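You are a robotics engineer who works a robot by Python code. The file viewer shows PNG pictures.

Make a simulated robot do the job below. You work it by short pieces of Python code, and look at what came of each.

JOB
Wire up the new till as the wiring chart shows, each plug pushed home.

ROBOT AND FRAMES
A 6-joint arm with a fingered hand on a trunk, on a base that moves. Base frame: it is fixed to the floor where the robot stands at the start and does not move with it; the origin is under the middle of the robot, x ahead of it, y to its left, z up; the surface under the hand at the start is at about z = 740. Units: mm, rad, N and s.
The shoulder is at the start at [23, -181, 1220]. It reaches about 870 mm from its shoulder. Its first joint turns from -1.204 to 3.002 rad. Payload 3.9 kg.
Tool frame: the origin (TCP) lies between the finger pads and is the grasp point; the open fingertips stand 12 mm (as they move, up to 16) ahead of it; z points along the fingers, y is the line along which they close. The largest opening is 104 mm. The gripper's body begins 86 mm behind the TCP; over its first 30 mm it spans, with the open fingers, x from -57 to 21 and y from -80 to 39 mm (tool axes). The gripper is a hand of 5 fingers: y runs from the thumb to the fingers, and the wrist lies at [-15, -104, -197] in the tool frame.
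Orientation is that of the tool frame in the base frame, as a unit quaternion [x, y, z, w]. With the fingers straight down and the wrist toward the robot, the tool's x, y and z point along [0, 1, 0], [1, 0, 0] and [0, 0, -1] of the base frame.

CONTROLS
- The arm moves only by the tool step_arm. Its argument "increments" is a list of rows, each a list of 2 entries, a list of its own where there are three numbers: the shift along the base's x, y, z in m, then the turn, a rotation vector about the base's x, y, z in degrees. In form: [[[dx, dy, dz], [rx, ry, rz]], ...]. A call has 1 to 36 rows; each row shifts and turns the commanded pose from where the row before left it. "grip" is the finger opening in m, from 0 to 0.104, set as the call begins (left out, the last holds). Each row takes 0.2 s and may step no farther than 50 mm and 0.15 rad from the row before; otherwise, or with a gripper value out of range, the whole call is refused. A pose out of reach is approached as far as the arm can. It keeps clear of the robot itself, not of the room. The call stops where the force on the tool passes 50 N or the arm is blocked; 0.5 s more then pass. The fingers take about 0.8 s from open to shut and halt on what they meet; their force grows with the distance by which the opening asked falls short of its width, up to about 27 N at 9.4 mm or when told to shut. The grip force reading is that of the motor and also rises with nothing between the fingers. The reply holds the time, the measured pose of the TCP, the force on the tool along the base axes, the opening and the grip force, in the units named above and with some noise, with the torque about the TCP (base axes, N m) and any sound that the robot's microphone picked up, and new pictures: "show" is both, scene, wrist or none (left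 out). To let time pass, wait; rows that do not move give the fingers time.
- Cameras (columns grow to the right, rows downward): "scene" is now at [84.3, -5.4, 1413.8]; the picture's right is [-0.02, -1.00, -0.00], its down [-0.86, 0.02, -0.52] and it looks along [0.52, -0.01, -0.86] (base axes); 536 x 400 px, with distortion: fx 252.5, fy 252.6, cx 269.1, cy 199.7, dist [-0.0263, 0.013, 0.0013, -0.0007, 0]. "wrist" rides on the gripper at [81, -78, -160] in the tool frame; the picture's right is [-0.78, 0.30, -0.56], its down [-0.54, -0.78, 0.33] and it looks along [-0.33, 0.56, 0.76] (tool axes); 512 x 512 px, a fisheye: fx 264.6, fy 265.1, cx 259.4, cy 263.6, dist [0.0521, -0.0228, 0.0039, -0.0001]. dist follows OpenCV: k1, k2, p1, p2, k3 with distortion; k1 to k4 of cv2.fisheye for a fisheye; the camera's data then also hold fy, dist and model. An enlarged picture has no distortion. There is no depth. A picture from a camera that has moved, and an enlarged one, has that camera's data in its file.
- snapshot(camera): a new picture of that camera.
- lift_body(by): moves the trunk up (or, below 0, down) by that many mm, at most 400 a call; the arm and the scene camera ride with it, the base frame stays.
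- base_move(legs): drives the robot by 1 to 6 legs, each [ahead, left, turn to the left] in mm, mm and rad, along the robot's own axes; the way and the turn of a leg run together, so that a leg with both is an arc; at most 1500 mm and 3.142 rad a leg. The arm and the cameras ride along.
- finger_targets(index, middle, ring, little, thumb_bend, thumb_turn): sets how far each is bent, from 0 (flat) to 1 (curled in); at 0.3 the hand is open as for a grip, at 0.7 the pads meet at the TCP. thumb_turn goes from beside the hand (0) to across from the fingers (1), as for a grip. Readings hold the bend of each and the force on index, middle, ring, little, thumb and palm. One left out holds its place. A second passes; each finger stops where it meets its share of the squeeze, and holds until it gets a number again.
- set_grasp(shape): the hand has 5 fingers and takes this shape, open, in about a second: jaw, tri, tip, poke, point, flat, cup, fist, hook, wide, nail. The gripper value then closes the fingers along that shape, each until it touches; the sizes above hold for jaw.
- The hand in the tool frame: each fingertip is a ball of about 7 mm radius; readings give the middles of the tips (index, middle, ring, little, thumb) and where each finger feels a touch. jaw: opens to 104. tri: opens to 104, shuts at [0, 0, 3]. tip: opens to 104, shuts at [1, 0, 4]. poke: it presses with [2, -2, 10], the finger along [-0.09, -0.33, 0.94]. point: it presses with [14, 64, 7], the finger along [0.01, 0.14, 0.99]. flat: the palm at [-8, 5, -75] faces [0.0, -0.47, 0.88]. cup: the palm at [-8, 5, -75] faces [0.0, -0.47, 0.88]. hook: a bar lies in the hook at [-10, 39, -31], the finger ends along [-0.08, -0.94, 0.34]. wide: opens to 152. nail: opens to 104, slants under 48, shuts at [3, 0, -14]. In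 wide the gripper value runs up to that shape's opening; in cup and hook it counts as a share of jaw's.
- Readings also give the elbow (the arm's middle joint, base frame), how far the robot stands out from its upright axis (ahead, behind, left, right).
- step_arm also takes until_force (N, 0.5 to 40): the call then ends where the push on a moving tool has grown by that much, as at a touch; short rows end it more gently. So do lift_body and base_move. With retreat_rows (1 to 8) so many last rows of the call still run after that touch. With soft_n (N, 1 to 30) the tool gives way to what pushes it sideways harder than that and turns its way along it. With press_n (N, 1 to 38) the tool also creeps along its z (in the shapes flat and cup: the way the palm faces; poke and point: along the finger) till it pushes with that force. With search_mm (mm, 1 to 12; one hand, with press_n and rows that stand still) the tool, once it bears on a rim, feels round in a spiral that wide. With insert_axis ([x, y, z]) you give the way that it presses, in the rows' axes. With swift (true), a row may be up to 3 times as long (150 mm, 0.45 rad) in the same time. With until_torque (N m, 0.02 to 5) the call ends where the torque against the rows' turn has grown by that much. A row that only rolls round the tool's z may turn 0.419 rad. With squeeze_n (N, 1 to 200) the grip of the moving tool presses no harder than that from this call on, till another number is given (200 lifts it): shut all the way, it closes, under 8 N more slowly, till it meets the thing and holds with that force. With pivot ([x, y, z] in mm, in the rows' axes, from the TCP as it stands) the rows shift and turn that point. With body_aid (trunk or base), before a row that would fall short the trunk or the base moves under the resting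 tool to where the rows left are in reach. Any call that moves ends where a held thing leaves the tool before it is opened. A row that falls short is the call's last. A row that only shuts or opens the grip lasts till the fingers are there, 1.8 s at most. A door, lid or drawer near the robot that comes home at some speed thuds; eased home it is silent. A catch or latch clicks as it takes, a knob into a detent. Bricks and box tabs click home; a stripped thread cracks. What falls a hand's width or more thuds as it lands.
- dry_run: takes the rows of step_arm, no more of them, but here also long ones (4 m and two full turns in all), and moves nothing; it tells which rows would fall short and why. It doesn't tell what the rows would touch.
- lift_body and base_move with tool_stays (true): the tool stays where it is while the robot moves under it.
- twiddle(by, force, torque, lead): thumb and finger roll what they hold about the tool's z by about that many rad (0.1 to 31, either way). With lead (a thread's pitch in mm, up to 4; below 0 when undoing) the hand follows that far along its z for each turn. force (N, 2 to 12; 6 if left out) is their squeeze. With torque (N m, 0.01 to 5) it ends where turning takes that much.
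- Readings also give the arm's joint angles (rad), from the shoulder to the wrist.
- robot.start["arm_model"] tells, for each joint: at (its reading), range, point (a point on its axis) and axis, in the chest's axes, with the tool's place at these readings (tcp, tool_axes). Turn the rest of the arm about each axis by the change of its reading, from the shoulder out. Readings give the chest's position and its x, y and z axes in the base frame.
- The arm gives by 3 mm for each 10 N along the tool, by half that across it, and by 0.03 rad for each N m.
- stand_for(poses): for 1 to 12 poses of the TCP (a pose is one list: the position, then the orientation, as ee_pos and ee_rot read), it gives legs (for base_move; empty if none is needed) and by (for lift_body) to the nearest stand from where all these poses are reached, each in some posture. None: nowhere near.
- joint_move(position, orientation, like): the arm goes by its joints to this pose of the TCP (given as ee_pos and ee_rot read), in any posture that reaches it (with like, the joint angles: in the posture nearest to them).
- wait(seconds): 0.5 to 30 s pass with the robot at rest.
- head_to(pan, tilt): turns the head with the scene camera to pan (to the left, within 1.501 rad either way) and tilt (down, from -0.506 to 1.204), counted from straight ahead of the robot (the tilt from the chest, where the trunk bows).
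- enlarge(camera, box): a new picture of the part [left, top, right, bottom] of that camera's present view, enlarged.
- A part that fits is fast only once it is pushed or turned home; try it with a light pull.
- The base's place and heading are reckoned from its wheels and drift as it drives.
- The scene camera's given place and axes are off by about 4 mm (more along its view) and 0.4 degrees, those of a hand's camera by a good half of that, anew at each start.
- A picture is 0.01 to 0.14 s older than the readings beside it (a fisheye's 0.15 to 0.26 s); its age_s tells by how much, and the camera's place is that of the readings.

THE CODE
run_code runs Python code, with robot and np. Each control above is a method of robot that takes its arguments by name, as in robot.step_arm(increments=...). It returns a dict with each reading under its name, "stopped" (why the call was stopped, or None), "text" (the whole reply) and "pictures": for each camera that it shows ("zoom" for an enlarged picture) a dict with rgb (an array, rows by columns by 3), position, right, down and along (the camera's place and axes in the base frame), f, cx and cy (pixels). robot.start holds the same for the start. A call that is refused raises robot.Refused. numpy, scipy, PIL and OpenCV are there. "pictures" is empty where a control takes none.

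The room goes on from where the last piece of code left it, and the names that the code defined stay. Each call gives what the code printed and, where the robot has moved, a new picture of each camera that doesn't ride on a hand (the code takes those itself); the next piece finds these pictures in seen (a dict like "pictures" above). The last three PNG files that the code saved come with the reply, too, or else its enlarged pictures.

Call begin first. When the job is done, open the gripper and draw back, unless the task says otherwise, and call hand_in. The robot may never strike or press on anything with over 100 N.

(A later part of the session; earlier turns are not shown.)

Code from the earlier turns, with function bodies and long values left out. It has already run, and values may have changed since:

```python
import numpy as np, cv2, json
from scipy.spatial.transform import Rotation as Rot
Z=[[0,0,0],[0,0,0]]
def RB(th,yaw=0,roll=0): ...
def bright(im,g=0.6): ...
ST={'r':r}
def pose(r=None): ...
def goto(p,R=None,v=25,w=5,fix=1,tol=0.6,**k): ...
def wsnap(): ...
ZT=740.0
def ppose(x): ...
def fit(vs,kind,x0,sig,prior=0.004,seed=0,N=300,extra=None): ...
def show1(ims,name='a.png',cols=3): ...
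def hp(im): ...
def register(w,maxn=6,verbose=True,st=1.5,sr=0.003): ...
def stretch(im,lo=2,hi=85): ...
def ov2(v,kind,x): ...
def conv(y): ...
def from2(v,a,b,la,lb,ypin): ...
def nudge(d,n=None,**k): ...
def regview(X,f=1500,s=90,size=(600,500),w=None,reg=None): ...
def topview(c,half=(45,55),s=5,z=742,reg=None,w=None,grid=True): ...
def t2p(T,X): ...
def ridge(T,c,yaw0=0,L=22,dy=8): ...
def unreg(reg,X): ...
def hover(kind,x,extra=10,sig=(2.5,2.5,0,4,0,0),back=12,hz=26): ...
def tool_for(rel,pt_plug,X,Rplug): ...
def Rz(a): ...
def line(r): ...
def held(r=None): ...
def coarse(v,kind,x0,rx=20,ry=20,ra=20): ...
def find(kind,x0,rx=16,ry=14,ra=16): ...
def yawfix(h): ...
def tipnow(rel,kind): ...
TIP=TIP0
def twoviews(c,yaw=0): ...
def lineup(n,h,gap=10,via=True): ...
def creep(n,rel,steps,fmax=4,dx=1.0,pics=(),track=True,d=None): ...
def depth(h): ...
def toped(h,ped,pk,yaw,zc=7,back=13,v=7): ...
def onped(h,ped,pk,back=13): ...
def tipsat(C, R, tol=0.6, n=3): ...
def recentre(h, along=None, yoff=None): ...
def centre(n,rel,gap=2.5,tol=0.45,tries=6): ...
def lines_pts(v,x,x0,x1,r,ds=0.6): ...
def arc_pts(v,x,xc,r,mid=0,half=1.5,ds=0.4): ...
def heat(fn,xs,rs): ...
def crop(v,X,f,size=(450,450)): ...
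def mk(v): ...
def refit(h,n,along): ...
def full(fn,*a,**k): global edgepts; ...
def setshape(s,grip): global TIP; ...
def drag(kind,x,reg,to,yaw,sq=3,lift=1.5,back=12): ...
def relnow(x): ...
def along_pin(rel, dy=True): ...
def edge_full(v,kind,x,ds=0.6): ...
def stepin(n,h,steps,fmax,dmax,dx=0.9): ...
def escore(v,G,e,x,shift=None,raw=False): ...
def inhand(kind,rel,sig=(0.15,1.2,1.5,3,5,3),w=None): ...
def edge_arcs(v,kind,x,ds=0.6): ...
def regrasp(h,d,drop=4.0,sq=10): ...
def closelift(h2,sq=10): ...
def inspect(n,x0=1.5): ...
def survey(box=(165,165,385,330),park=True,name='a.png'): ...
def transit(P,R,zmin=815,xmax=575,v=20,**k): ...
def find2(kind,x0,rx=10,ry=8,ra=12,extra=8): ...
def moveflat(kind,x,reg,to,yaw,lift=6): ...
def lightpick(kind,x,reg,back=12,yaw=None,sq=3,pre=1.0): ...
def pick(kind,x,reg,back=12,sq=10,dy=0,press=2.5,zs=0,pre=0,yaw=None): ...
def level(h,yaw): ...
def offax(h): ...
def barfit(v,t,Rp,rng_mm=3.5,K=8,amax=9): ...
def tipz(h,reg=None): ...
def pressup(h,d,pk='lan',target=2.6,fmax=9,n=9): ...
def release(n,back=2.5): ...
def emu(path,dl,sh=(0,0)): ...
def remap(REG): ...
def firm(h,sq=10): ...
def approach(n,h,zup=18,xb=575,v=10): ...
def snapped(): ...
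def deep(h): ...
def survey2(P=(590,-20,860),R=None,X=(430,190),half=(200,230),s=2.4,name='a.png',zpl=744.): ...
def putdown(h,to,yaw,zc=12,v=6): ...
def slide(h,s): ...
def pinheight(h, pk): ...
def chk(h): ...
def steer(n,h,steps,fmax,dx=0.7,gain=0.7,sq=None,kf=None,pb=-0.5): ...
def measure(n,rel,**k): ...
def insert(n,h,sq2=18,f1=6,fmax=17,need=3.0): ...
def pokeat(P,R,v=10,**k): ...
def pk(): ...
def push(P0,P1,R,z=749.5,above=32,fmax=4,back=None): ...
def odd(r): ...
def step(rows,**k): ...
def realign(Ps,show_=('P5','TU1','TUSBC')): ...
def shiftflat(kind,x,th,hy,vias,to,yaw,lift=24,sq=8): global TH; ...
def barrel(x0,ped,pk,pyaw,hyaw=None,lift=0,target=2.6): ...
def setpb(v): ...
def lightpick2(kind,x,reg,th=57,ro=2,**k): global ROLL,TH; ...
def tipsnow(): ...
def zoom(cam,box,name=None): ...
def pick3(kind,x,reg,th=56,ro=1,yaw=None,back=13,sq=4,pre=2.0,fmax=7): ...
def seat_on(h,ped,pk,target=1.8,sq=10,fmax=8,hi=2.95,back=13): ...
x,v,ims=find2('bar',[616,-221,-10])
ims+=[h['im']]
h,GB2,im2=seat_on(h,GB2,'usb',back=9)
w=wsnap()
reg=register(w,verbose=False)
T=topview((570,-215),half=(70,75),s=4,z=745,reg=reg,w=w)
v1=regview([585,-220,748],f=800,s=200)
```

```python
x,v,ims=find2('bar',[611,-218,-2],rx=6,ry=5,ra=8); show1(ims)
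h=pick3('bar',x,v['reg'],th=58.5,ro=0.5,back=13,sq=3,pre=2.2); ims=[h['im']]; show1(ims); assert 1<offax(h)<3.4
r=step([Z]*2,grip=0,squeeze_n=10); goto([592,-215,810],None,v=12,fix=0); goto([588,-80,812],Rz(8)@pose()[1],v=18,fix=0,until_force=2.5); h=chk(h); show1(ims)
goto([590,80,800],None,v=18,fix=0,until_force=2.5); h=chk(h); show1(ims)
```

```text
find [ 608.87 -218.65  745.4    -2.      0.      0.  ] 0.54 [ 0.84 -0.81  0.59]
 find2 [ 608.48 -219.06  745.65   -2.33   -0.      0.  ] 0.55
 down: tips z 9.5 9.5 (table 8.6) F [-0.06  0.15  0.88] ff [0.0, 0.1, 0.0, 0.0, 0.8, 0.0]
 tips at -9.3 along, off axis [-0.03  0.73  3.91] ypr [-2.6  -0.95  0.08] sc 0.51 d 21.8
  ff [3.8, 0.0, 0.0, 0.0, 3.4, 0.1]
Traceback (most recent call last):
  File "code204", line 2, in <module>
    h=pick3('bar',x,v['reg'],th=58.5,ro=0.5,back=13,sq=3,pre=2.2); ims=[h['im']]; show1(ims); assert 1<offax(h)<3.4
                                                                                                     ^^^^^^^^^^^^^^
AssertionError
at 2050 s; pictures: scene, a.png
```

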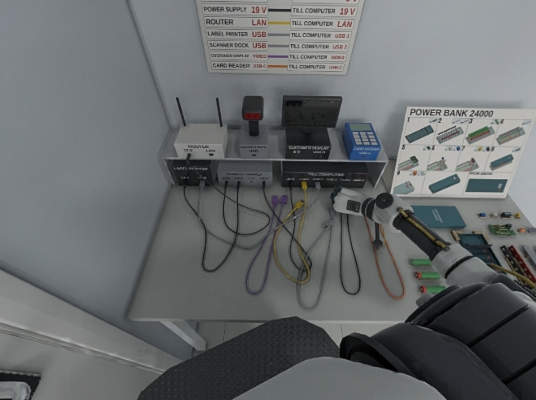

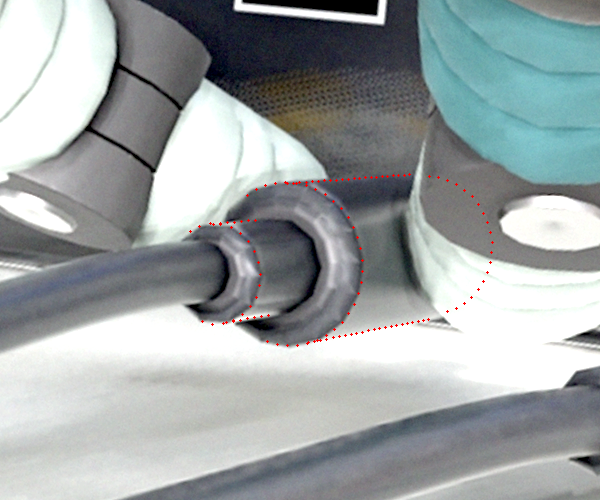

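```python
def pick3(kind,x,reg,th=56,ro=1,yaw=None,back=13,sq=4,Fz=4.5,fmax=8,lift=True):
    t,Rp=ppose(x); C0=t+Rp@[-back,0,0]; C=unreg(reg,C0); R=RB(th,x[3] if yaw is None else yaw,ro); zexp=5.4+6.2*np.cos(np.radians(th)); C[2]=ZT+zexp
    if pose()[0][2]>775: goto(C+[0,0,18]-R@TIP,R,fix=0)
    r=goto(C+[0,0,9]-R@TIP,R,fix=0,v=6); a,b=tipsnow(); e=C0-(a+b)/2; nudge([e[0],e[1],ZT+zexp+2.5-(a[2]+b[2])/2],until_force=4)
    for i in range(10):
        r=step([[[0,0,-0.001],[0,0,0]],Z,Z,Z]); F=np.array(r['mean force'])
        if F[2]>Fz or np.linalg.norm(F)>fmax: break
    a,b=tipsnow(); zz=(a[2]+b[2])/2-ZT; print(f' down: tips z {a[2]-ZT:.1f} {b[2]-ZT:.1f} (table {zexp:.1f}) off {(C0-(a+b)/2)[:2]} F {F} ff {ST["r"]["finger forces"]}')
    if zz>zexp+2.5: nudge([0,0,20]); raise RuntimeError('tips too high')
    r=step([Z]*4,grip=0.0,squeeze_n=sq); rel=along_pin(relnow(x))
    r=step([[[-0.0005,0,0.0035],[0,0,0]]]*2+[Z]*2); assert held(),'not held'
    h=inhand(kind,rel); depth(h); print('  ff',ST['r']['finger forces']); return h
r=step([[[0,0,-0.001],[0,0,0]]]*9,until_force=1.5); step([Z]*4,grip=0.018); nudge([0,0,16]); ST['r']=robot.wait(seconds=0.5)
v=regview(x[:3]-[13,0,0],f=1900,s=72,size=(500,420)); goto(x[:3]+[-20,0,45],RB(35,-2,0),fix=0); ST['r']=robot.wait(seconds=0.5); v2=regview(x[:3]-[13,0,0],f=1900,s=72,size=(500,420)); x,sc=full(fit,[v,v2],'bar',x,[2.5,2,0,4,0,0]); print(x,sc); show1([full(ov2,v2,'bar',x)])
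h=pick3('bar',x,v2['reg'],th=58.5,ro=0.5,back=13.5,sq=3); ims=[h['im']]; show1(ims); assert 1<offax(h)<3.45
r=step([Z]*2,grip=0,squeeze_n=10); goto([592,-215,810],None,v=12,fix=0); goto([588,-80,812],Rz(8)@pose()[1],v=18,fix=0,until_force=2.5); h=chk(h); show1(ims)
goto([590,80,800],None,v=18,fix=0,until_force=2.5); h=chk(h); show1(ims)
```

```text
[ 606.57 -223.95  745.65   -2.78   -0.      0.  ] 0.4712337999530436
 down: tips z 9.1 9.0 (table 8.6) off [-0.29  0.4 ] F [0.34 2.12 4.54] ff [0.0, 0.0, 0.0, 0.0, 5.6, 0.0]
 tips at -12.8 along, off axis [0.14 2.42 2.82] ypr [-3.77 -0.49 -0.1 ] sc 0.51 d 21.1
  ff [4.5, 0.0, 0.0, 0.0, 4.5, 0.1]
 tips at -13.3 along, off axis [-0.21  1.35  3.64] ypr [ 2.99 -2.12 -0.06] sc 0.44 d 21.9
   F [-0.17, -0.32, 0.16] 5.8 [587.3, -79.0, 810.7]
 tips at -13.2 along, off axis [-0.33  1.11  4.02] ypr [ 5.28 -3.29 -0.2 ] sc 0.55 d 21.9
   F [0.13, 0.25, 0.12] 5.8 [589.7, 79.7, 800.9]
at 2087 s; pictures: scene, a.png
```

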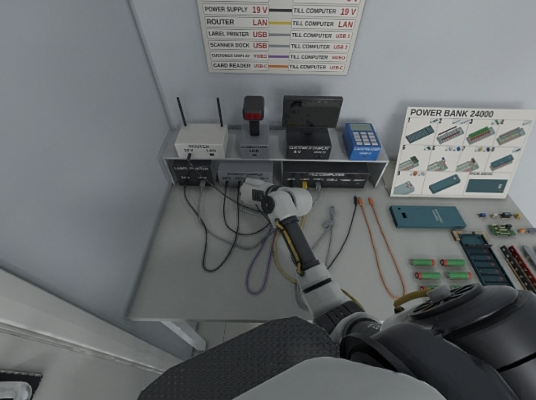

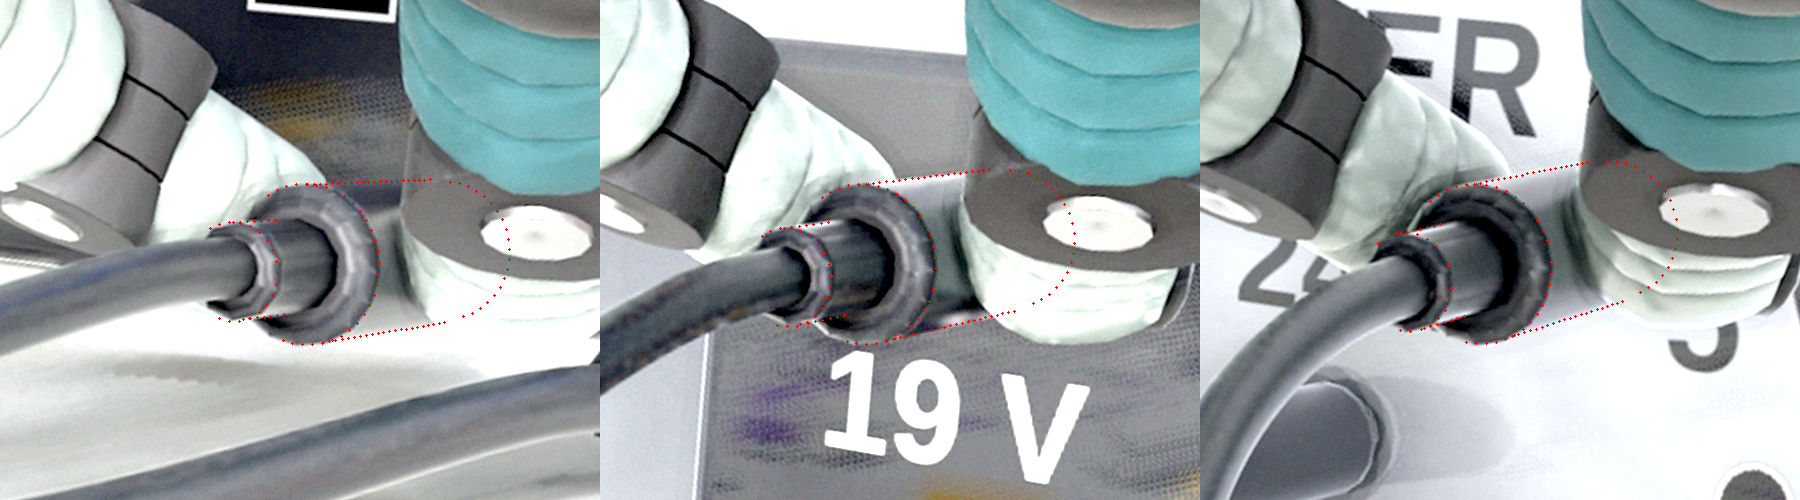

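```python
PU1=np.array([599,3,745.3,0,0,0.]); step([Z],grip=0,squeeze_n=3.5); goto([588,5,790],None,v=20,fix=0); toped(h,PU1,'vid',4,zc=5,v=8); assert held()
h,PU1,d,pim=onped(h,PU1,'vid'); ims=[pim]; show1(ims); assert np.abs(d[:2]).max()<10
h,im2=pressup(h,d,pk='vid',target=1.9,fmax=7,n=9); h=firm(h,10); ims+=im2[-1:]+[h['im']]; show1(ims)
```

```text
held True [583.5, 3.5, 769.0]
 tips at -13.1 along, off axis [-0.38  1.16  4.18] ypr [ 3.7  -4.19 -0.75] sc 0.56 d 21.9
 ped [596.78   1.52 745.3    1.82   0.     0.  ] 0.44 to go [-3.4  -0.33 -6.82]
  press F [0.36, 0.19, 2.72] ff 5.0,5.0 off 3.7 abs 4.2 d 21.2 ypr [ 3.96 -0.54 -0.61] sc 0.54
  press F [0.14, -0.04, 3.56] ff 4.9,5.3 off 3.6 abs 4.1 d 21.2 ypr [ 3.5  -0.38 -0.63] sc 0.54
  press F [-1.24, -0.5, 4.95] ff 5.0,5.9 off 3.4 abs 3.7 d 21.2 ypr [ 3.56 -0.52 -0.64] sc 0.56
  press F [-0.26, 0.18, 4.94] ff 5.2,5.5 off 3.1 abs 3.6 d 21.2 ypr [ 1.11 -0.91 -0.58] sc 0.56
  press F [-0.43, 0.31, 7.13] ff 6.5,6.2 off 2.4 abs 2.7 d 21.5 ypr [ 4.38 -0.47 -0.68] sc 0.56
 tips at -12.3 along, off axis [-0.16  1.27  4.93] ypr [ 5.46 -0.48 -0.72] sc 0.56 d 20.2
  ff [6.1, 0.0, 0.0, 0.0, 5.9, 0.0]
at 2101 s; pictures: scene, a.png
```

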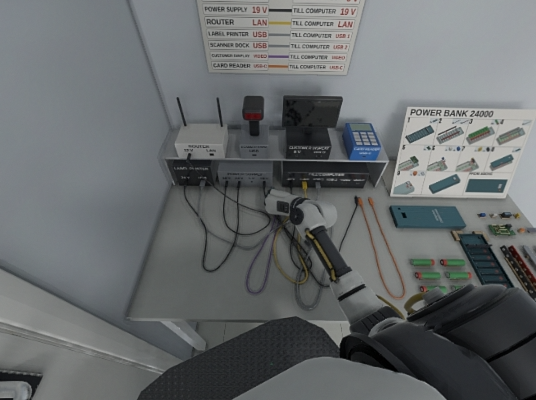

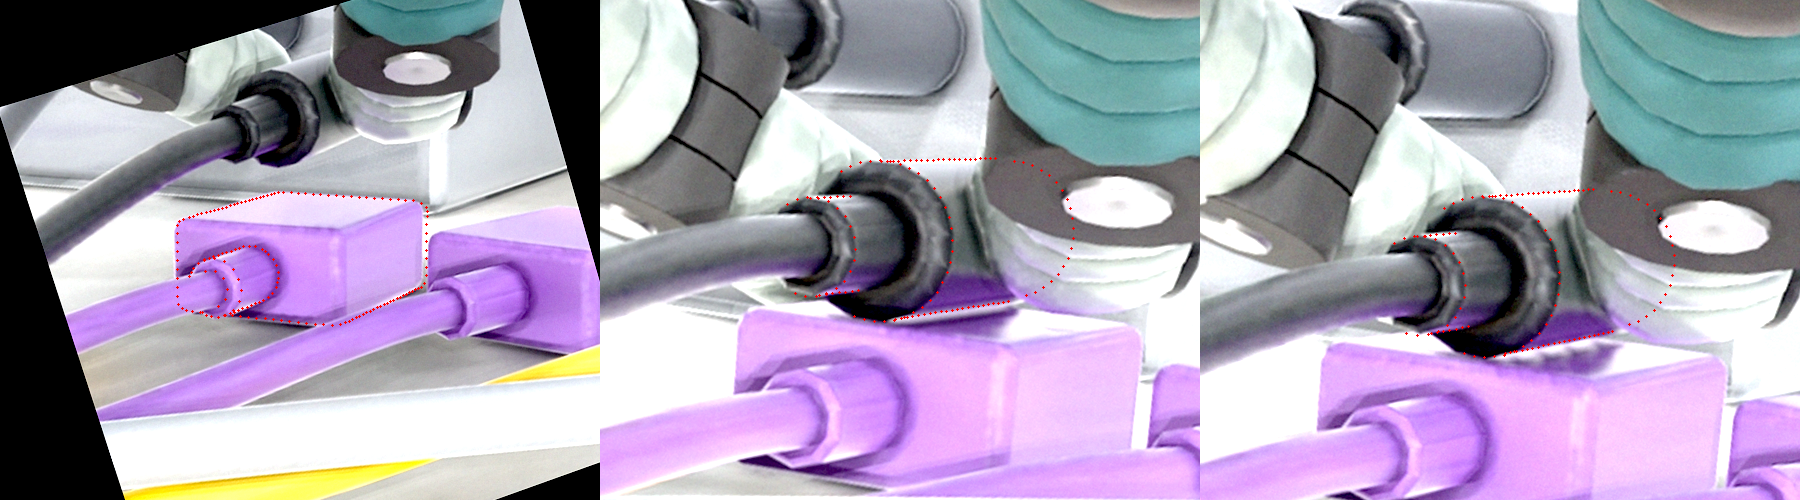

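```python
for i in range(4):
    r=step([[[0,0,-0.001],[0,0,0]],Z,Z,Z])
    if r['mean force'][2]>1.0: break
b=r['bend']; print(b,r['finger forces'],r['mean force'])
r=robot.finger_targets(index=b[0],thumb_bend=b[4]); ST['r']=r; print(r['bend'],r['finger forces'],r['fingertips'][0],r['fingertips'][4],r['shape'])
ST['r']=robot.wait(seconds=0.5); h=inhand('bar',h['rel']); depth(h); print(ST['r']['mean force'],ST['r']['finger forces']); show1([h['im']])
```

```text
[0.65, 0.99, 1.0, 1.0, 0.69, 1.0] [6.1, 0.0, 0.0, 0.0, 5.8, 0.0] [0.08, 0.07, 1.66]
[0.57, 0.99, 1.0, 1.0, 0.68, 1.0] [0.1, 0.0, 0.0, 0.1, 0.0, 0.0] [6.1, 20.8, 5.7] [-1.5, -16.1, 4.0] fingers
 tips at -13.9 along, off axis [-0.73  8.65 -0.29] ypr [ 4.84  0.4  -0.71] sc 0.32 d 31.2
[0.07, 0.08, -0.13] [0.0, 0.1, 0.0, 0.0, 0.0, 0.1]
at 2104 s; pictures: scene, a.png
```

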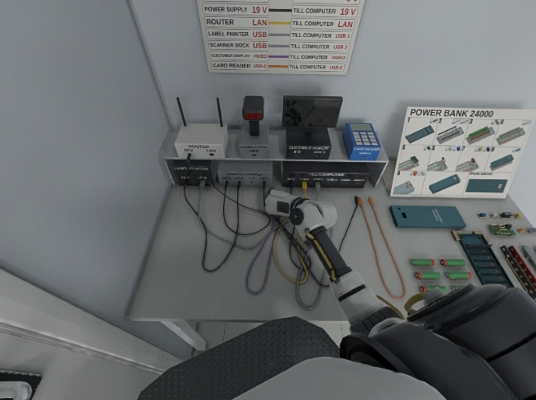

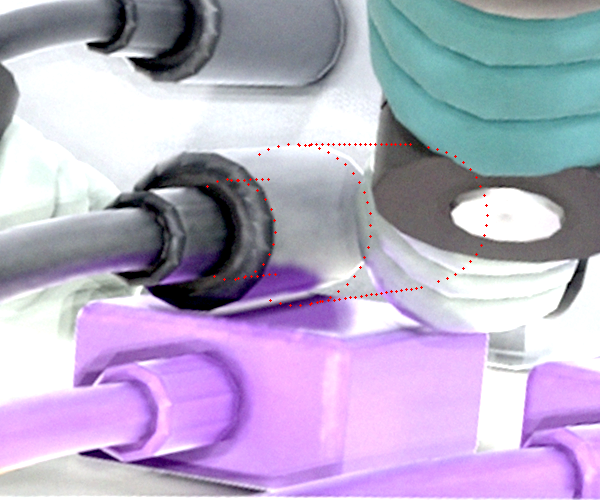

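```python
nudge([-4,0,22]); goto([570,0,815],RB(35,0,0),fix=0); setshape('tip',18); C=np.array([585,8,756.])
goto(C+[-8,5,38],RB(25,-5),fix=0); ST['r']=robot.wait(seconds=0.5); v1=regview(C,f=1900,s=80)
goto(C+[-5,0,28],RB(50,8,0),fix=0); ST['r']=robot.wait(seconds=0.5); v2=regview(C,f=1900,s=80)
x,sc=full(coarse,v1,'bar',[596,9,756.1,6,0,0],8,8,16); x,sc=full(fit,[v1,v2],'bar',x,[1.5,1.5,0.6,3,3,0],prior=0.001); PU1,s2=fit([v1,v2],'vid',PU1,[1.5,1.5,0,3,0,0]); print(x,sc,PU1,s2); show1([full(ov2,v1,'bar',x),full(ov2,v2,'bar',x),ov2(v1,'vid',PU1)])
```

```text
[596.04   9.89 756.49  10.86  -1.28  -0.  ] 0.5532424450704011 [595.09   4.09 745.3    1.69   0.    -0.  ] 0.4086000633587845
at 2113 s; pictures: scene, a.png
```

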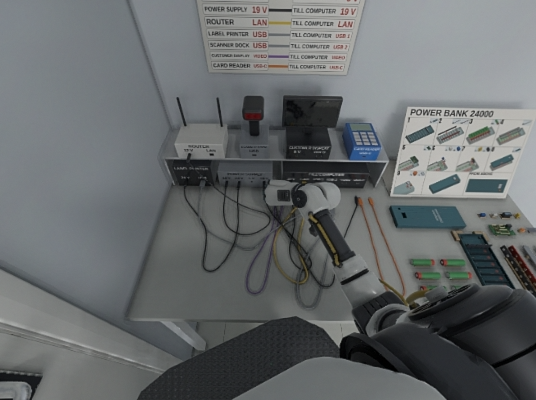

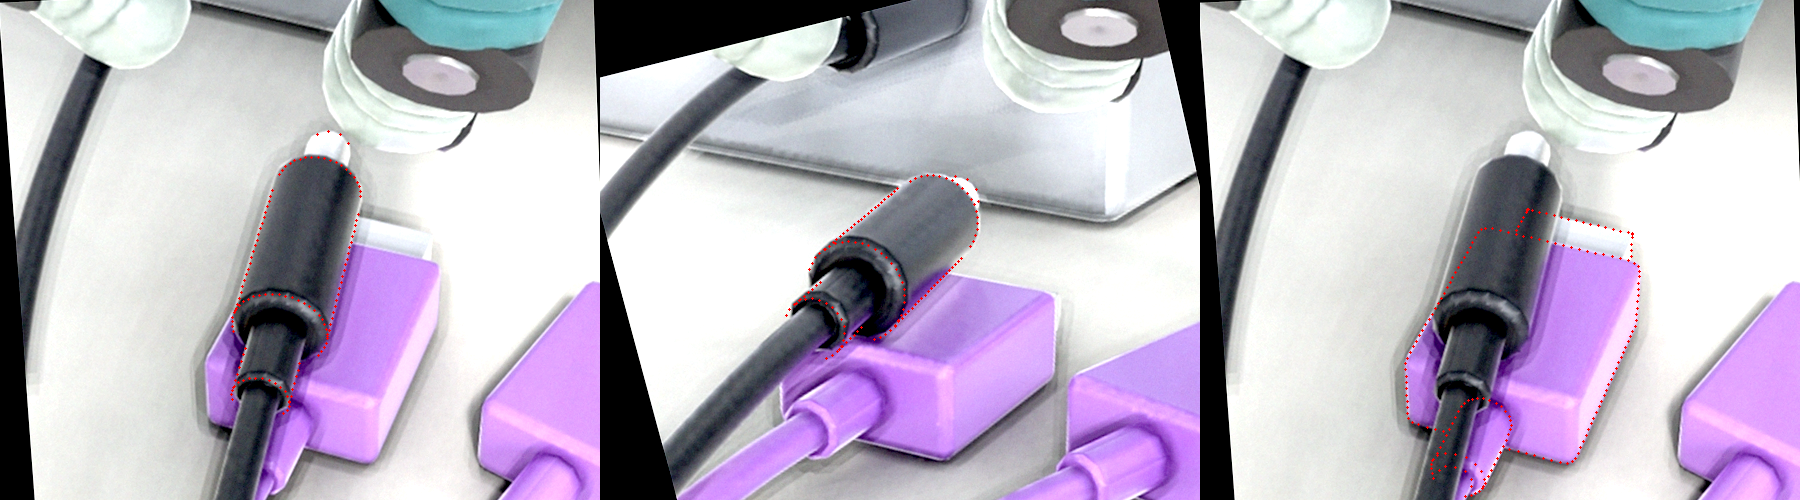

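```python
def pickat(kind,x,reg,off=2.0,th=53,ro=0,yaw=None,back=13,sq=5,Fz=3):
    t,Rp=ppose(x); C0=t+Rp@[-back,0,0]+[0,0,off]; C=unreg(reg,C0); R=RB(th,x[3] if yaw is None else yaw,ro)
    goto(C+[0,0,12]-R@TIP,R,fix=0,v=8); a,b=tipsnow(); e=C0-(a+b)/2; nudge([e[0],e[1],e[2]+3],until_force=4)
    for i in range(7):
        a,b=tipsnow(); e=C0-(a+b)/2; F=np.array(ST['r']['mean force'])
        if e[2]>-0.45 or F[2]>Fz: break
        nudge([np.clip(e[0],-1,1)*(abs(e[0])>1),np.clip(e[1],-1,1)*(abs(e[1])>0.7),max(e[2],-1.2)])
    print(f' tips err {e} F {F} ff {ST["r"]["finger forces"]}')
    r=step([Z]*4,grip=0.0,squeeze_n=sq); rel=along_pin(relnow(x))
    r=step([[[0,0,0.003],[0,0,0]]]*2+[Z]*2); assert held(),'not held'
    h=inhand(kind,rel); depth(h); print('  ff',ST['r']['finger forces']); return h
h=pickat('bar',x,v2['reg'],off=1.9,th=53,ro=-6,back=13,sq=5); ims=[h['im']]; show1(ims)
```

```text
tips err [0.48 0.49 0.79] F [ 0.23 -0.09  0.52] ff [0.0, 0.0, 0.1, 0.0, 0.1, 0.1]
 tips at -13.6 along, off axis [ 0.08 -0.44  1.16] ypr [11.51 -0.65  0.04] sc 0.57 d 21.8
  ff [2.6, 0.0, 0.0, 0.0, 2.5, 0.1]
at 2123 s; pictures: scene, a.png
```

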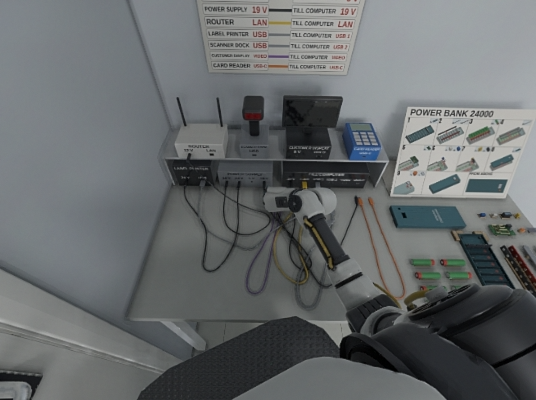

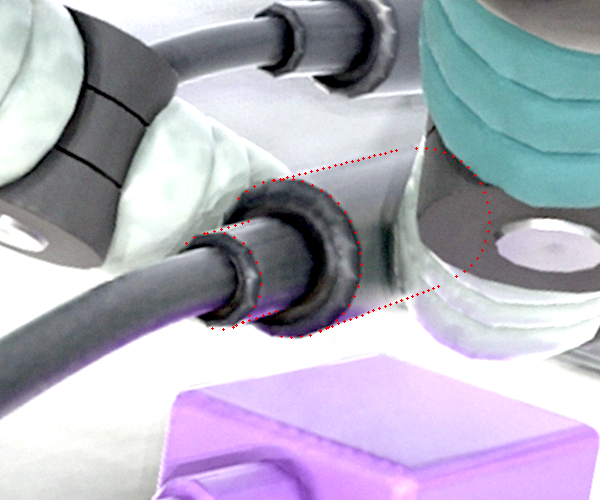

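```python
r=step([Z]*2,grip=0,squeeze_n=10); Rn=Rot.from_euler('x',8,degrees=True).as_matrix()@Rz(-11)@pose()[1]
goto([584,8,790],None,v=12,fix=0); goto([592,84,788],Rn,v=14,w=3,fix=0); h=chk(h)
h=lineup('P5',h,gap=8); depth(h); ims=[h['im']]
if np.abs(h['x'][3:5]).max()>2: h=lineup('P5',h,gap=6); depth(h)
show1(ims); assert held() and h['sc']>0.4 and 0.3<offax(h)<3.4
h,im2,ok=insert('P5',h); print(ok); ims+=im2
if ok: ims.append(release('P5'))
show1(ims[:1]+ims[-2:])
```

```text
tips at -13.8 along, off axis [-0.06 -0.09  1.85] ypr [ 0.64 -1.8   7.73] sc 0.56 d 20.7
   F [-0.26, -0.21, -0.09] 3.9 [590.8, 84.6, 787.4]
[615.0, 82.3, 774.6] None [-0.03, 0.02, 0.01] 9.3 4.1 [3.8, 0.0, 0.0, 0.0, 3.9, 0.0] [0.8, 11.5, 4.6] [-0.5, -9.2, 1.9] [[1.1, 6.6, 4.3], None, None, None, [0.1, -2.5, 3.2]] None
 P5: err=[ 7.   1.3 -2.7] ypr=[0.1 0.2 7.8] sc=0.57 deep=-2.5 tips at -13.8 along, off axis [ 0.01 -0.17  1.9 ] ypr [0.06 0.19 7.8 ] sc 0.57 d 20.7
 centred [ 1.58  0.44 -0.71] 5
 P5: err=[2.7 0.  0.1] ypr=[-0.1  0.1  7.8] sc=0.57 deep=-2.8
 P5: err=[ 1.7  0.2 -0.7] ypr=[ 0.3 -1.   7.9] sc=0.56 deep=-0.7   F [-0.29, 0.1, -0.21] [0.03, -0.02, 0.0] [3.9, 0.0, 0.1, 0.0, 3.9, 0.1] 
 P5: err=[ 1.6 -0.4  0.2] ypr=[ 0.5 -1.1  8. ] sc=0.56 deep=-2.6   F [0.23, -0.42, -0.16] [-0.02, -0.03, -0.02] [3.9, 0.1, 0.1, 0.1, 4.0, 0.0] 
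 P5: err=[0.4 0.3 0.8] ypr=[-0.   0.1  7.9] sc=0.56 deep=-0.5   F [0.25, -0.6, -0.27] [-0.01, 0.03, -0.01] [3.9, 0.1, 0.0, 0.1, 3.9, 0.1] 
 P5: err=[ 0.5 -0.3 -0.3] ypr=[0.1 0.3 7.9] sc=0.55 deep=-0.8   F [0.0, 0.25, -0.21] [0.02, -0.01, 0.02] [3.8, 0.0, 0.0, 0.0, 3.9, 0.0] 
 P5: err=[-0.7  0.7  0.3] ypr=[-1.2 -0.5  7.9] sc=0.55 deep=1.7   F [-0.74, -0.34, 0.2] [-0.01, 0.0, 0.01] [3.9, 0.0, 0.0, 0.1, 4.1, 0.0] 
 P5: err=[-1.3  0.4  0.4] ypr=[-1.1  0.1  7.9] sc=0.56 deep=1.7   F [-0.95, -0.1, -0.4] [-0.01, 0.02, 0.0] [3.9, 0.0, 0.1, 0.0, 4.1, 0.1] 
 P5: err=[-1.6  0.3 -0.4] ypr=[-0.6 -1.   7.9] sc=0.56 deep=2.6   F [-1.78, -0.36, 0.06] [0.01, 0.01, 0.0] [4.0, 0.0, 0.0, 0.1, 4.1, 0.1] 
 P5: err=[-1.7  0.3 -0.4] ypr=[-0.1 -0.7  7.9] sc=0.57 deep=2.5   F [-1.82, 0.05, 0.09] 4.2 4.1 off 1.8
 P5: err=[-2.6  0.3  0.3] ypr=[-0.4  1.8  7.8] sc=0.57 deep=2.9   F [-2.32, -0.02, -0.23] 9.7 9.6 off 1.9
 P5: err=[-2.8  0.4  0.3] ypr=[-0.9 -0.2  7.8] sc=0.55 deep=3.3   F [-2.99, -0.2, 0.09] 9.5 9.9 off 1.9
 P5: err=[-3.3  0.1 -0.3] ypr=[-0.  -1.   7.8] sc=0.56 deep=3.7   F [-3.84, -0.44, 0.11] 9.7 9.9 off 1.6
 P5: err=[-3.7  0.1 -0.4] ypr=[-0.7 -1.2  7.8] sc=0.55 deep=4.2   F [-4.5, -0.15, -0.28] 9.8 10.2 off 1.7
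 P5: err=[-4.8  0.  -0.3] ypr=[-1.6 -1.8  7.8] sc=0.55 deep=5.1   F [-5.36, -0.99, -0.14] 9.8 10.5 off 2.2
 P5: err=[-5.  -0.1 -0.3] ypr=[0.1 0.6 7.8] sc=0.58 deep=5.0   F [-6.5, -0.26, -0.09] 10.2 10.5 off 1.6
 deep 4.974125445678448
 P5: err=[-5.6 -0.2 -0.3] ypr=[-1.1  0.3  7.7] sc=0.57 deep=5.4   F [-6.42, -0.52, 0.01] 18.0 18.7 off 1.9
 P5: err=[-5.6 -0.1 -0.3] ypr=[-1.3  0.3  7.7] sc=0.58 deep=5.6   F [-7.14, -0.81, 0.06] 18.0 18.7 off 1.8
 P5: err=[-6.   0.  -0.3] ypr=[-1.  -0.7  7.8] sc=0.56 deep=6.2   F [-7.8, -0.39, -0.41] 18.4 18.7 off 1.5
 P5: err=[-6.6 -0.2 -0.3] ypr=[-0.4 -2.3  7.9] sc=0.56 deep=6.4   F [-9.39, -0.03, -0.24] 18.7 18.6 off 1.6
 P5: err=[-6.8 -0.2 -0.3] ypr=[-1.  -1.7  7.8] sc=0.56 deep=6.7   F [-10.23, -0.48, -0.65] 18.6 19.3 off 1.7
 P5: err=[-7.3 -0.4 -0.2] ypr=[-0.7 -3.5  7.9] sc=0.56 deep=6.8   F [-11.32, -1.01, -0.23] 18.9 19.5 off 1.8
   >> heard: snap
 P5: err=[-10.3  -0.1  -0. ] ypr=[2.4 1.9 7.6] sc=0.56 deep=10.2   F [-6.47, -1.81, -0.11] 19.5 20.3 off 1.7
True
 home F [-7.72, -1.05, -0.91]
 seated P5 gap [-2.31  0.07 -0.17] [-1.7  -0.97 -0.  ] 0.61
at 2164 s; pictures: scene, a.png
```

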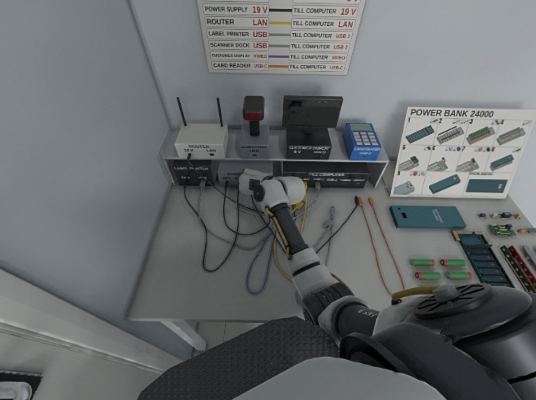

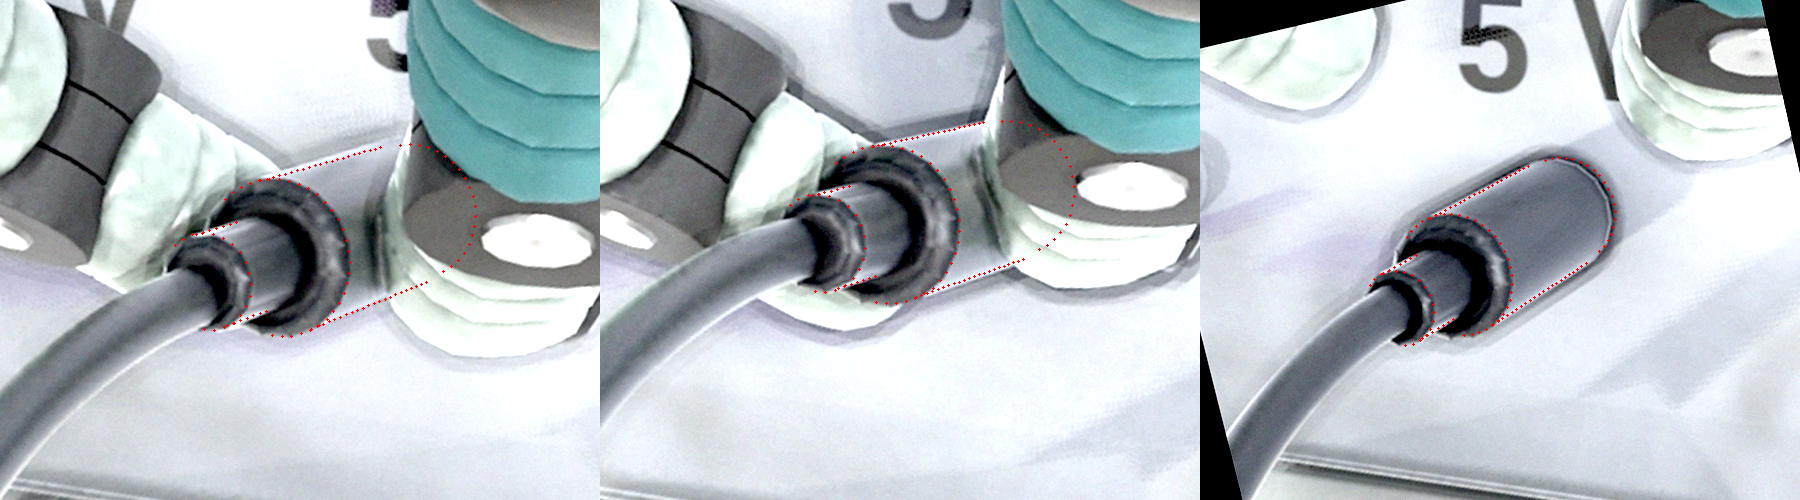

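```python
survey2(P=(560,-330,850),R=RB(30,-10),X=(440,-90),half=(260,220),s=2.5)
```

```text
at 2170 s; pictures: scene, a.png
```

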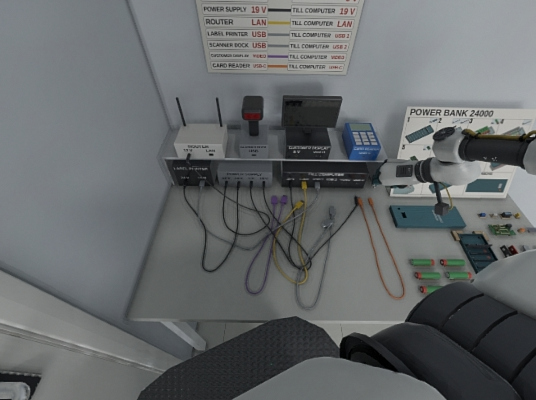

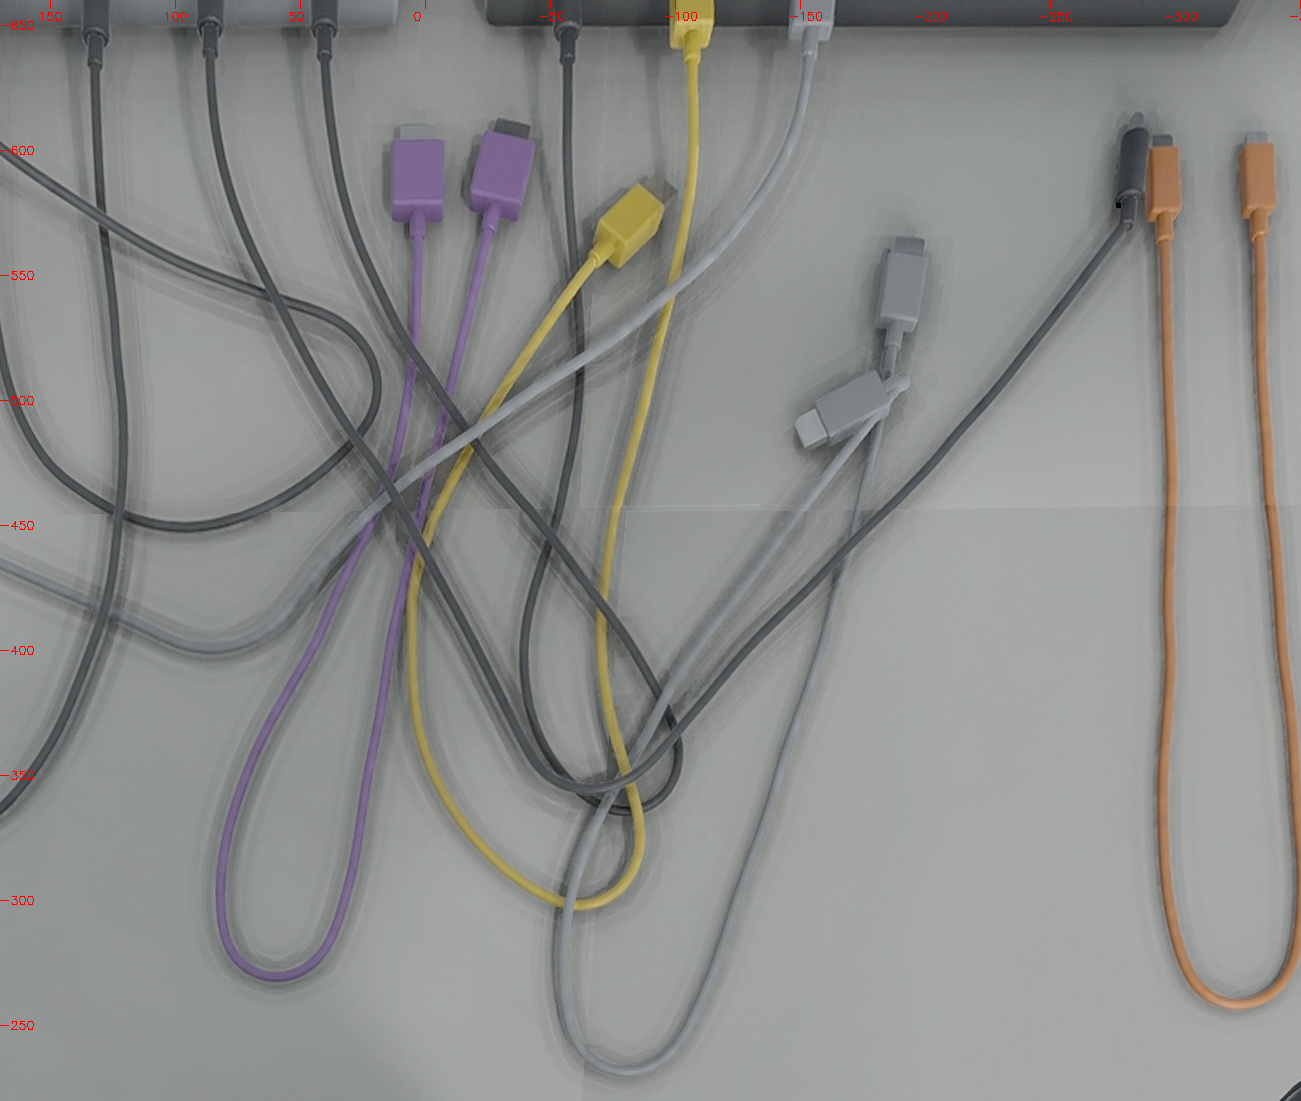

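```python
goto([565,-260,830],RB(30,-8),fix=0); x,v,ims=find2('usb',[551,-194,-8],rx=8,ry=6,ra=8); show1(ims)
h=pick3('usb',x,v['reg'],th=57,ro=0.5,back=14,sq=6); ims+=[h['im']]; show1(ims); assert h['sc']>0.3 and abs(h['x'][5])<7 and offax(h)<6
r=step([Z]*3,grip=0,squeeze_n=12); h,im3=approach('TU2',h,zup=0,xb=575,v=8); show1(ims+im3[-2:],cols=2)
```

```text
find [ 551.27 -193.45  744.     -8.35    0.      0.  ] 0.51 [ 1.56  0.94 -0.11]
 find2 [ 550.96 -193.53  744.28   -8.54    0.      0.  ] 0.53
 down: tips z 8.6 8.6 (table 8.8) off [ 1.12 -0.54] F [-0.42  0.34  4.7 ] ff [0.0, 0.0, 0.0, 0.0, 5.6, 0.0]
 tips at -15.6 along, off axis [-0.36 -0.27  4.75] ypr [-10.4   -3.66  -0.05] sc 0.37 d 27.2
  ff [3.0, 0.1, 0.0, 0.0, 3.0, 0.0]
 TU2: err=[22.2 -0.3 -1.7] ypr=[ 0.9 -0.9  0.9] sc=0.56 deep=-21.5 tips at -15.5 along, off axis [-0.08 -0.26  4.88] ypr [ 0.89 -0.95  0.88] sc 0.56 d 27.2
[612.9, -198.7, 779.3] None [0.01, 0.01, 0.01] 10.4 6.0 [4.9, 0.0, 0.0, 0.0, 4.9, 0.1] [1.1, 13.8, 3.9] [0.4, -13.4, 3.0] [[0.7, 8.8, 4.2], None, None, None, [0.0, -7.2, 2.8]] None
 TU2: err=[ 5.3  0.8 -2.8] ypr=[-0.6 -0.3 -0.2] sc=0.55 deep=-1.5 tips at -15.4 along, off axis [-0.03 -0.1   4.86] ypr [-0.59 -0.33 -0.23] sc 0.55 d 27.2
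at 2193 s; pictures: scene, a.png
```

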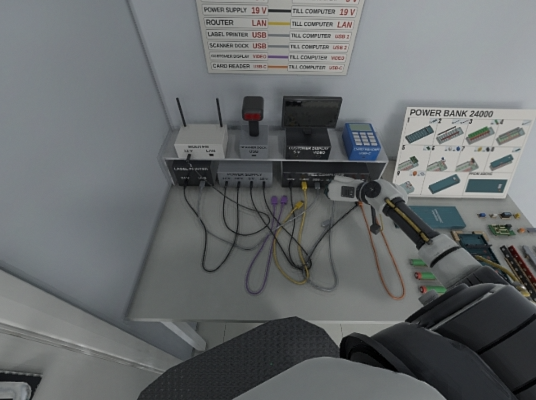

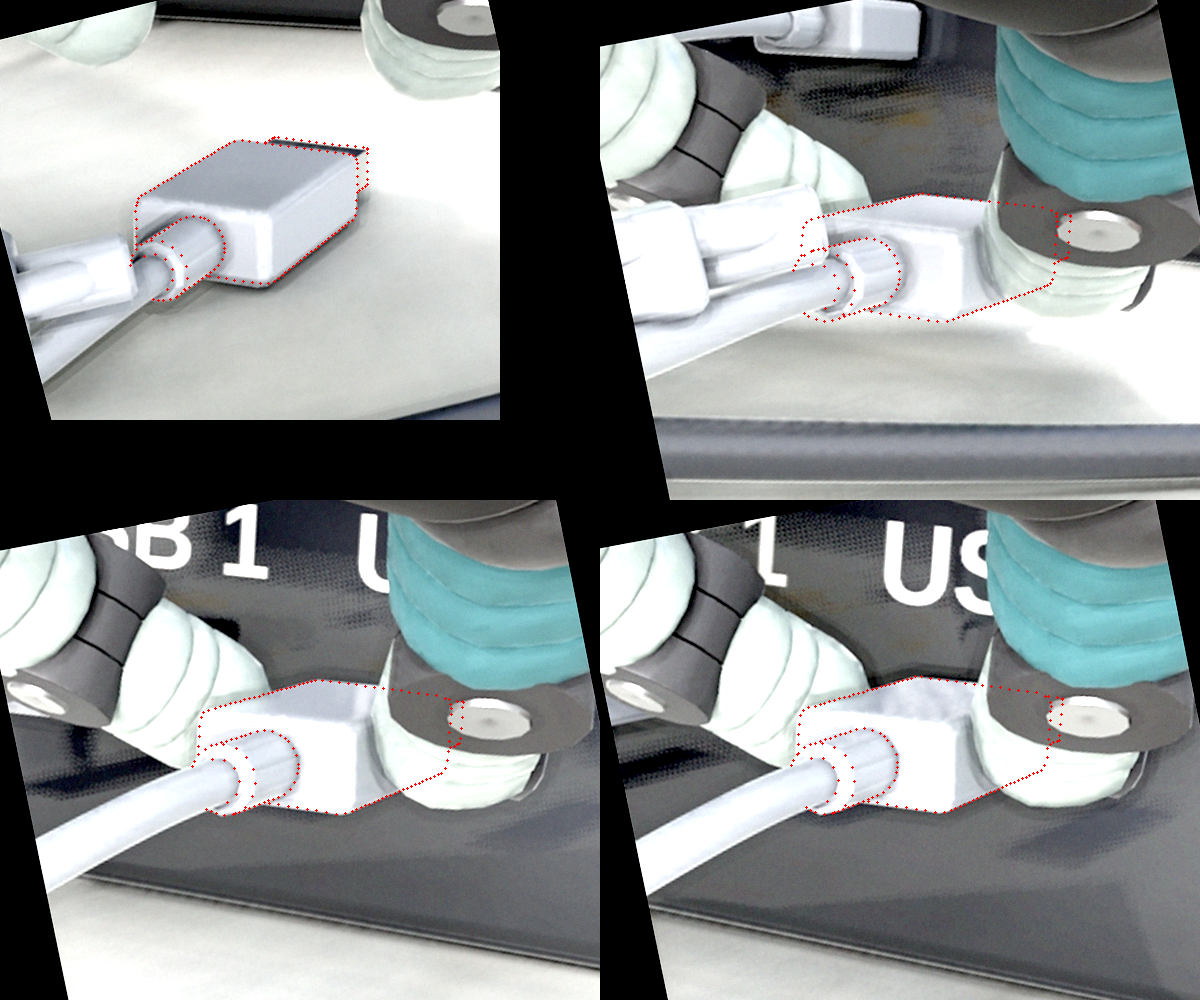

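```python
setpb(0); h,ims,ok=insert('TU2',h,sq2=19); print(ok); setpb(-0.5)
if ok: ims.append(release('TU2'))
show1(ims[-3:])
```

```text
centred [ 1.36 -0.17 -0.13] 1
 TU2: err=[ 1.3 -0.2  0.2] ypr=[-0.6  0.1 -1. ] sc=0.54 deep=-1.8
 TU2: err=[ 0.4 -0.6 -0.1] ypr=[ 0.2  0.2 -1.9] sc=0.54 deep=-1.4   F [-0.21, -0.24, -0.04] [-0.01, 0.01, 0.03] [5.1, 0.0, 0.0, 0.1, 5.2, 0.0] 
 TU2: err=[-0.3  0.4 -0.2] ypr=[ 0.3 -2.3 -1.7] sc=0.53 deep=1.1   F [-0.23, -0.29, 0.01] [0.01, 0.02, 0.03] [5.1, 0.1, 0.0, 0.0, 5.3, 0.2] 
 TU2: err=[-0.8  0.  -0.1] ypr=[ 0.3 -1.8 -1.4] sc=0.54 deep=0.9   F [-1.07, -0.1, -0.05] [-0.01, -0.02, -0.02] [5.0, 0.1, 0.0, 0.1, 5.3, 0.0] 
 TU2: err=[-1.2  0.  -0.1] ypr=[ 0.5 -1.1 -1.6] sc=0.53 deep=1.4   F [-1.39, 0.03, -0.17] [0.01, -0.01, -0.02] [5.3, 0.0, 0.1, 0.0, 5.3, 0.1] 
 TU2: err=[-1.5  0.4 -0.2] ypr=[-0.2 -0.7 -1.3] sc=0.51 deep=2.5   F [-1.85, 0.39, 0.34] [-0.03, 0.0, 0.02] [5.9, 0.1, 0.0, 0.0, 5.4, 0.1] 
 TU2: err=[-2.8  0.2  0.1] ypr=[-1.6 -0.7 -0.8] sc=0.53 deep=3.2   F [-1.98, 0.09, 0.2] 5.9 5.6 off 5.6
 TU2: err=[-3.   0.   0.1] ypr=[-0.   0.3 -1.9] sc=0.52 deep=3.0   F [-2.19, 0.93, 0.07] 12.3 11.2 off 4.6
 TU2: err=[-3.5 -0.1  0.2] ypr=[-0.5 -0.8 -2.3] sc=0.51 deep=3.2   F [-3.78, 0.77, 0.31] 12.4 11.6 off 4.7
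 TU2: err=[-3.6 -0.1  0.2] ypr=[-0.8  0.3 -2.5] sc=0.52 deep=3.3   F [-4.52, 0.87, 0.31] 12.2 11.7 off 4.8
 TU2: err=[-3.6  0.   0.1] ypr=[-1.   0.2 -2.7] sc=0.52 deep=3.5   F [-4.29, 0.6, 0.19] 12.3 11.8 off 4.7
 TU2: err=[-4.  -0.2  0.1] ypr=[-1.3 -0.8 -2.6] sc=0.53 deep=3.5   F [-4.94, 0.11, 0.28] 12.0 11.9 off 4.8
 TU2: err=[-4.  -0.2  0. ] ypr=[-1.3 -0.9 -2.7] sc=0.52 deep=3.6   F [-5.04, -0.11, 0.38] 12.0 11.8 off 4.8
 TU2: err=[-4.3  0.1 -0. ] ypr=[-1.5 -0.9 -1.2] sc=0.51 deep=4.5   F [-5.54, 1.72, 0.71] 12.4 11.0 off 5.1
 TU2: err=[-4.6 -1.   0.3] ypr=[ 0.5 -2.7  1.1] sc=0.48 deep=2.6   F [-6.62, 1.59, 0.7] 13.7 11.8 off 5.2
 deep 3.6120011234430622
 TU2: err=[-5.5 -1.4  0.3] ypr=[ 0.9 -2.1  1.1] sc=0.52 deep=2.9   F [-6.77, 0.44, 0.77] 19.4 18.5 off 5.6
 TU2: err=[-5.9 -1.4  0.4] ypr=[ 0.9 -1.6  1.1] sc=0.52 deep=3.1   F [-8.16, 0.45, 0.93] 19.5 19.2 off 5.7
 TU2: err=[-6.6 -0.3  0.2] ypr=[-0.7  0.3  0. ] sc=0.49 deep=5.9   F [-9.22, 0.82, 0.67] 19.6 19.3 off 5.6
 TU2: err=[-6.9 -0.   0.1] ypr=[-1.3  0.2  0.4] sc=0.50 deep=6.8   F [-9.95, 0.44, 1.02] 19.7 19.6 off 5.6
 TU2: err=[-7.6 -0.1  0.6] ypr=[-2.1  3.2  1.1] sc=0.53 deep=7.0   F [-10.55, -0.08, 1.11] 19.7 19.9 off 4.9
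 TU2: err=[-8.1  0.   0.6] ypr=[-2.4  3.1  0.7] sc=0.54 deep=7.6   F [-11.78, 0.03, 0.46] 19.8 19.9 off 4.8
 TU2: err=[-8.2 -0.1  0.6] ypr=[-2.5  2.9  0.7] sc=0.53 deep=7.6   F [-12.39, -0.19, 0.59] 19.9 20.0 off 5.5
 TU2: err=[-8.7 -0.2  0.6] ypr=[-2.6  3.3  0.7] sc=0.53 deep=7.9   F [-13.67, 1.29, 0.71] 20.7 19.7 off 5.4
 TU2: err=[-9.  -0.2  0.7] ypr=[-3.   3.2  0.9] sc=0.53 deep=8.1   F [-14.25, 0.91, 0.93] 20.5 20.3 off 5.7
   >> heard: snap
 TU2: err=[-12.3  -0.1   0.7] ypr=[-2.   3.2 -0.7] sc=0.55 deep=11.6   F [-10.12, 0.26, 0.34] 19.7 19.5 off 5.3
True
 home F [-10.59, 0.01, -0.44]
 seated TU2 gap [ 0.46 -0.06 -0.25] [-0.04  0.82 -1.49] 0.71
at 2227 s; pictures: scene, a.png
```

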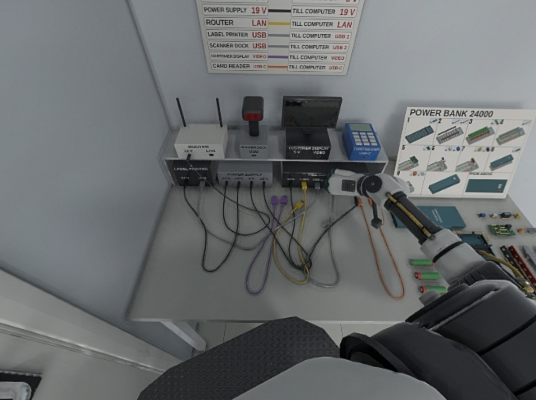

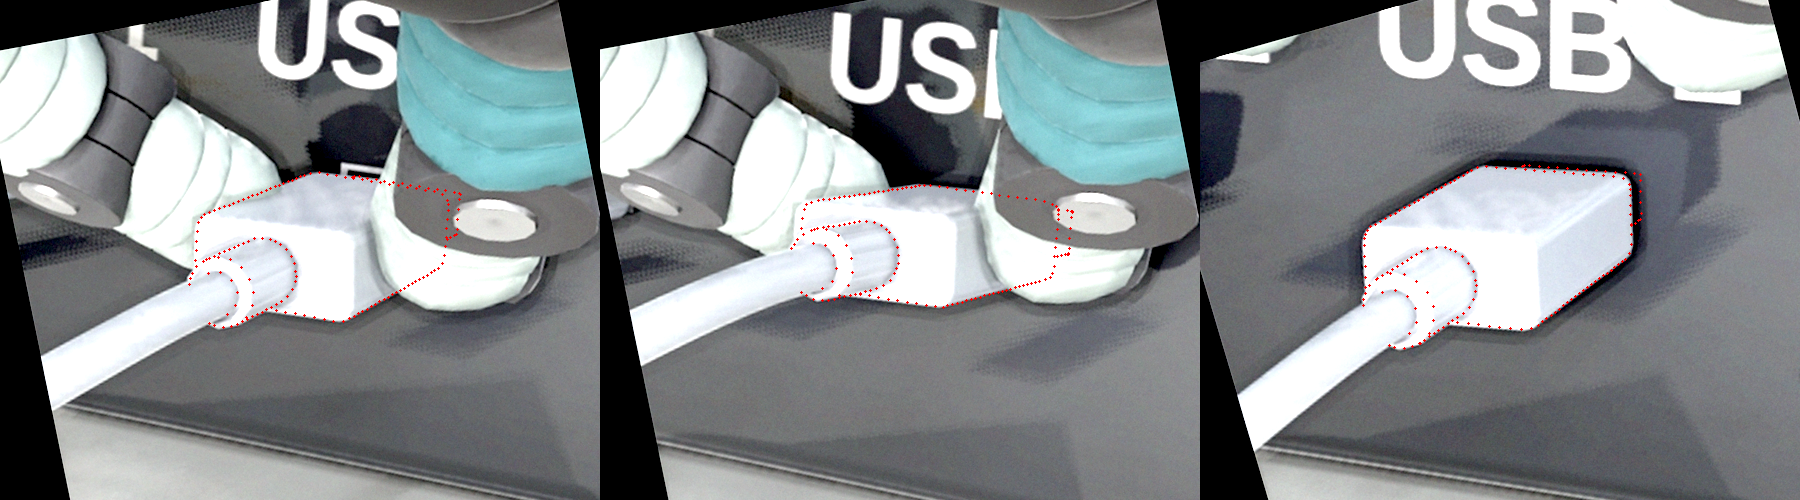

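```python
goto([540,-160,815],RB(15,0),fix=0); ST['r']=robot.wait(seconds=0.5); w=wsnap(); reg=register(w,verbose=False); T1=topview((510,-170),half=(70,70),s=4,z=745,reg=reg,w=w); v1=regview([505,-170,745],f=1300,s=120,w=w,reg=reg)
goto([590,-270,805],RB(25,-10),fix=0); ST['r']=robot.wait(seconds=0.5); w=wsnap(); reg=register(w,verbose=False); T2=topview((570,-285),half=(70,70),s=4,z=745,reg=reg,w=w); show1([T1['show'],stretch(v1['rgb'],1,99),T2['show']])
```

```text
at 2232 s; pictures: scene, a.png
```

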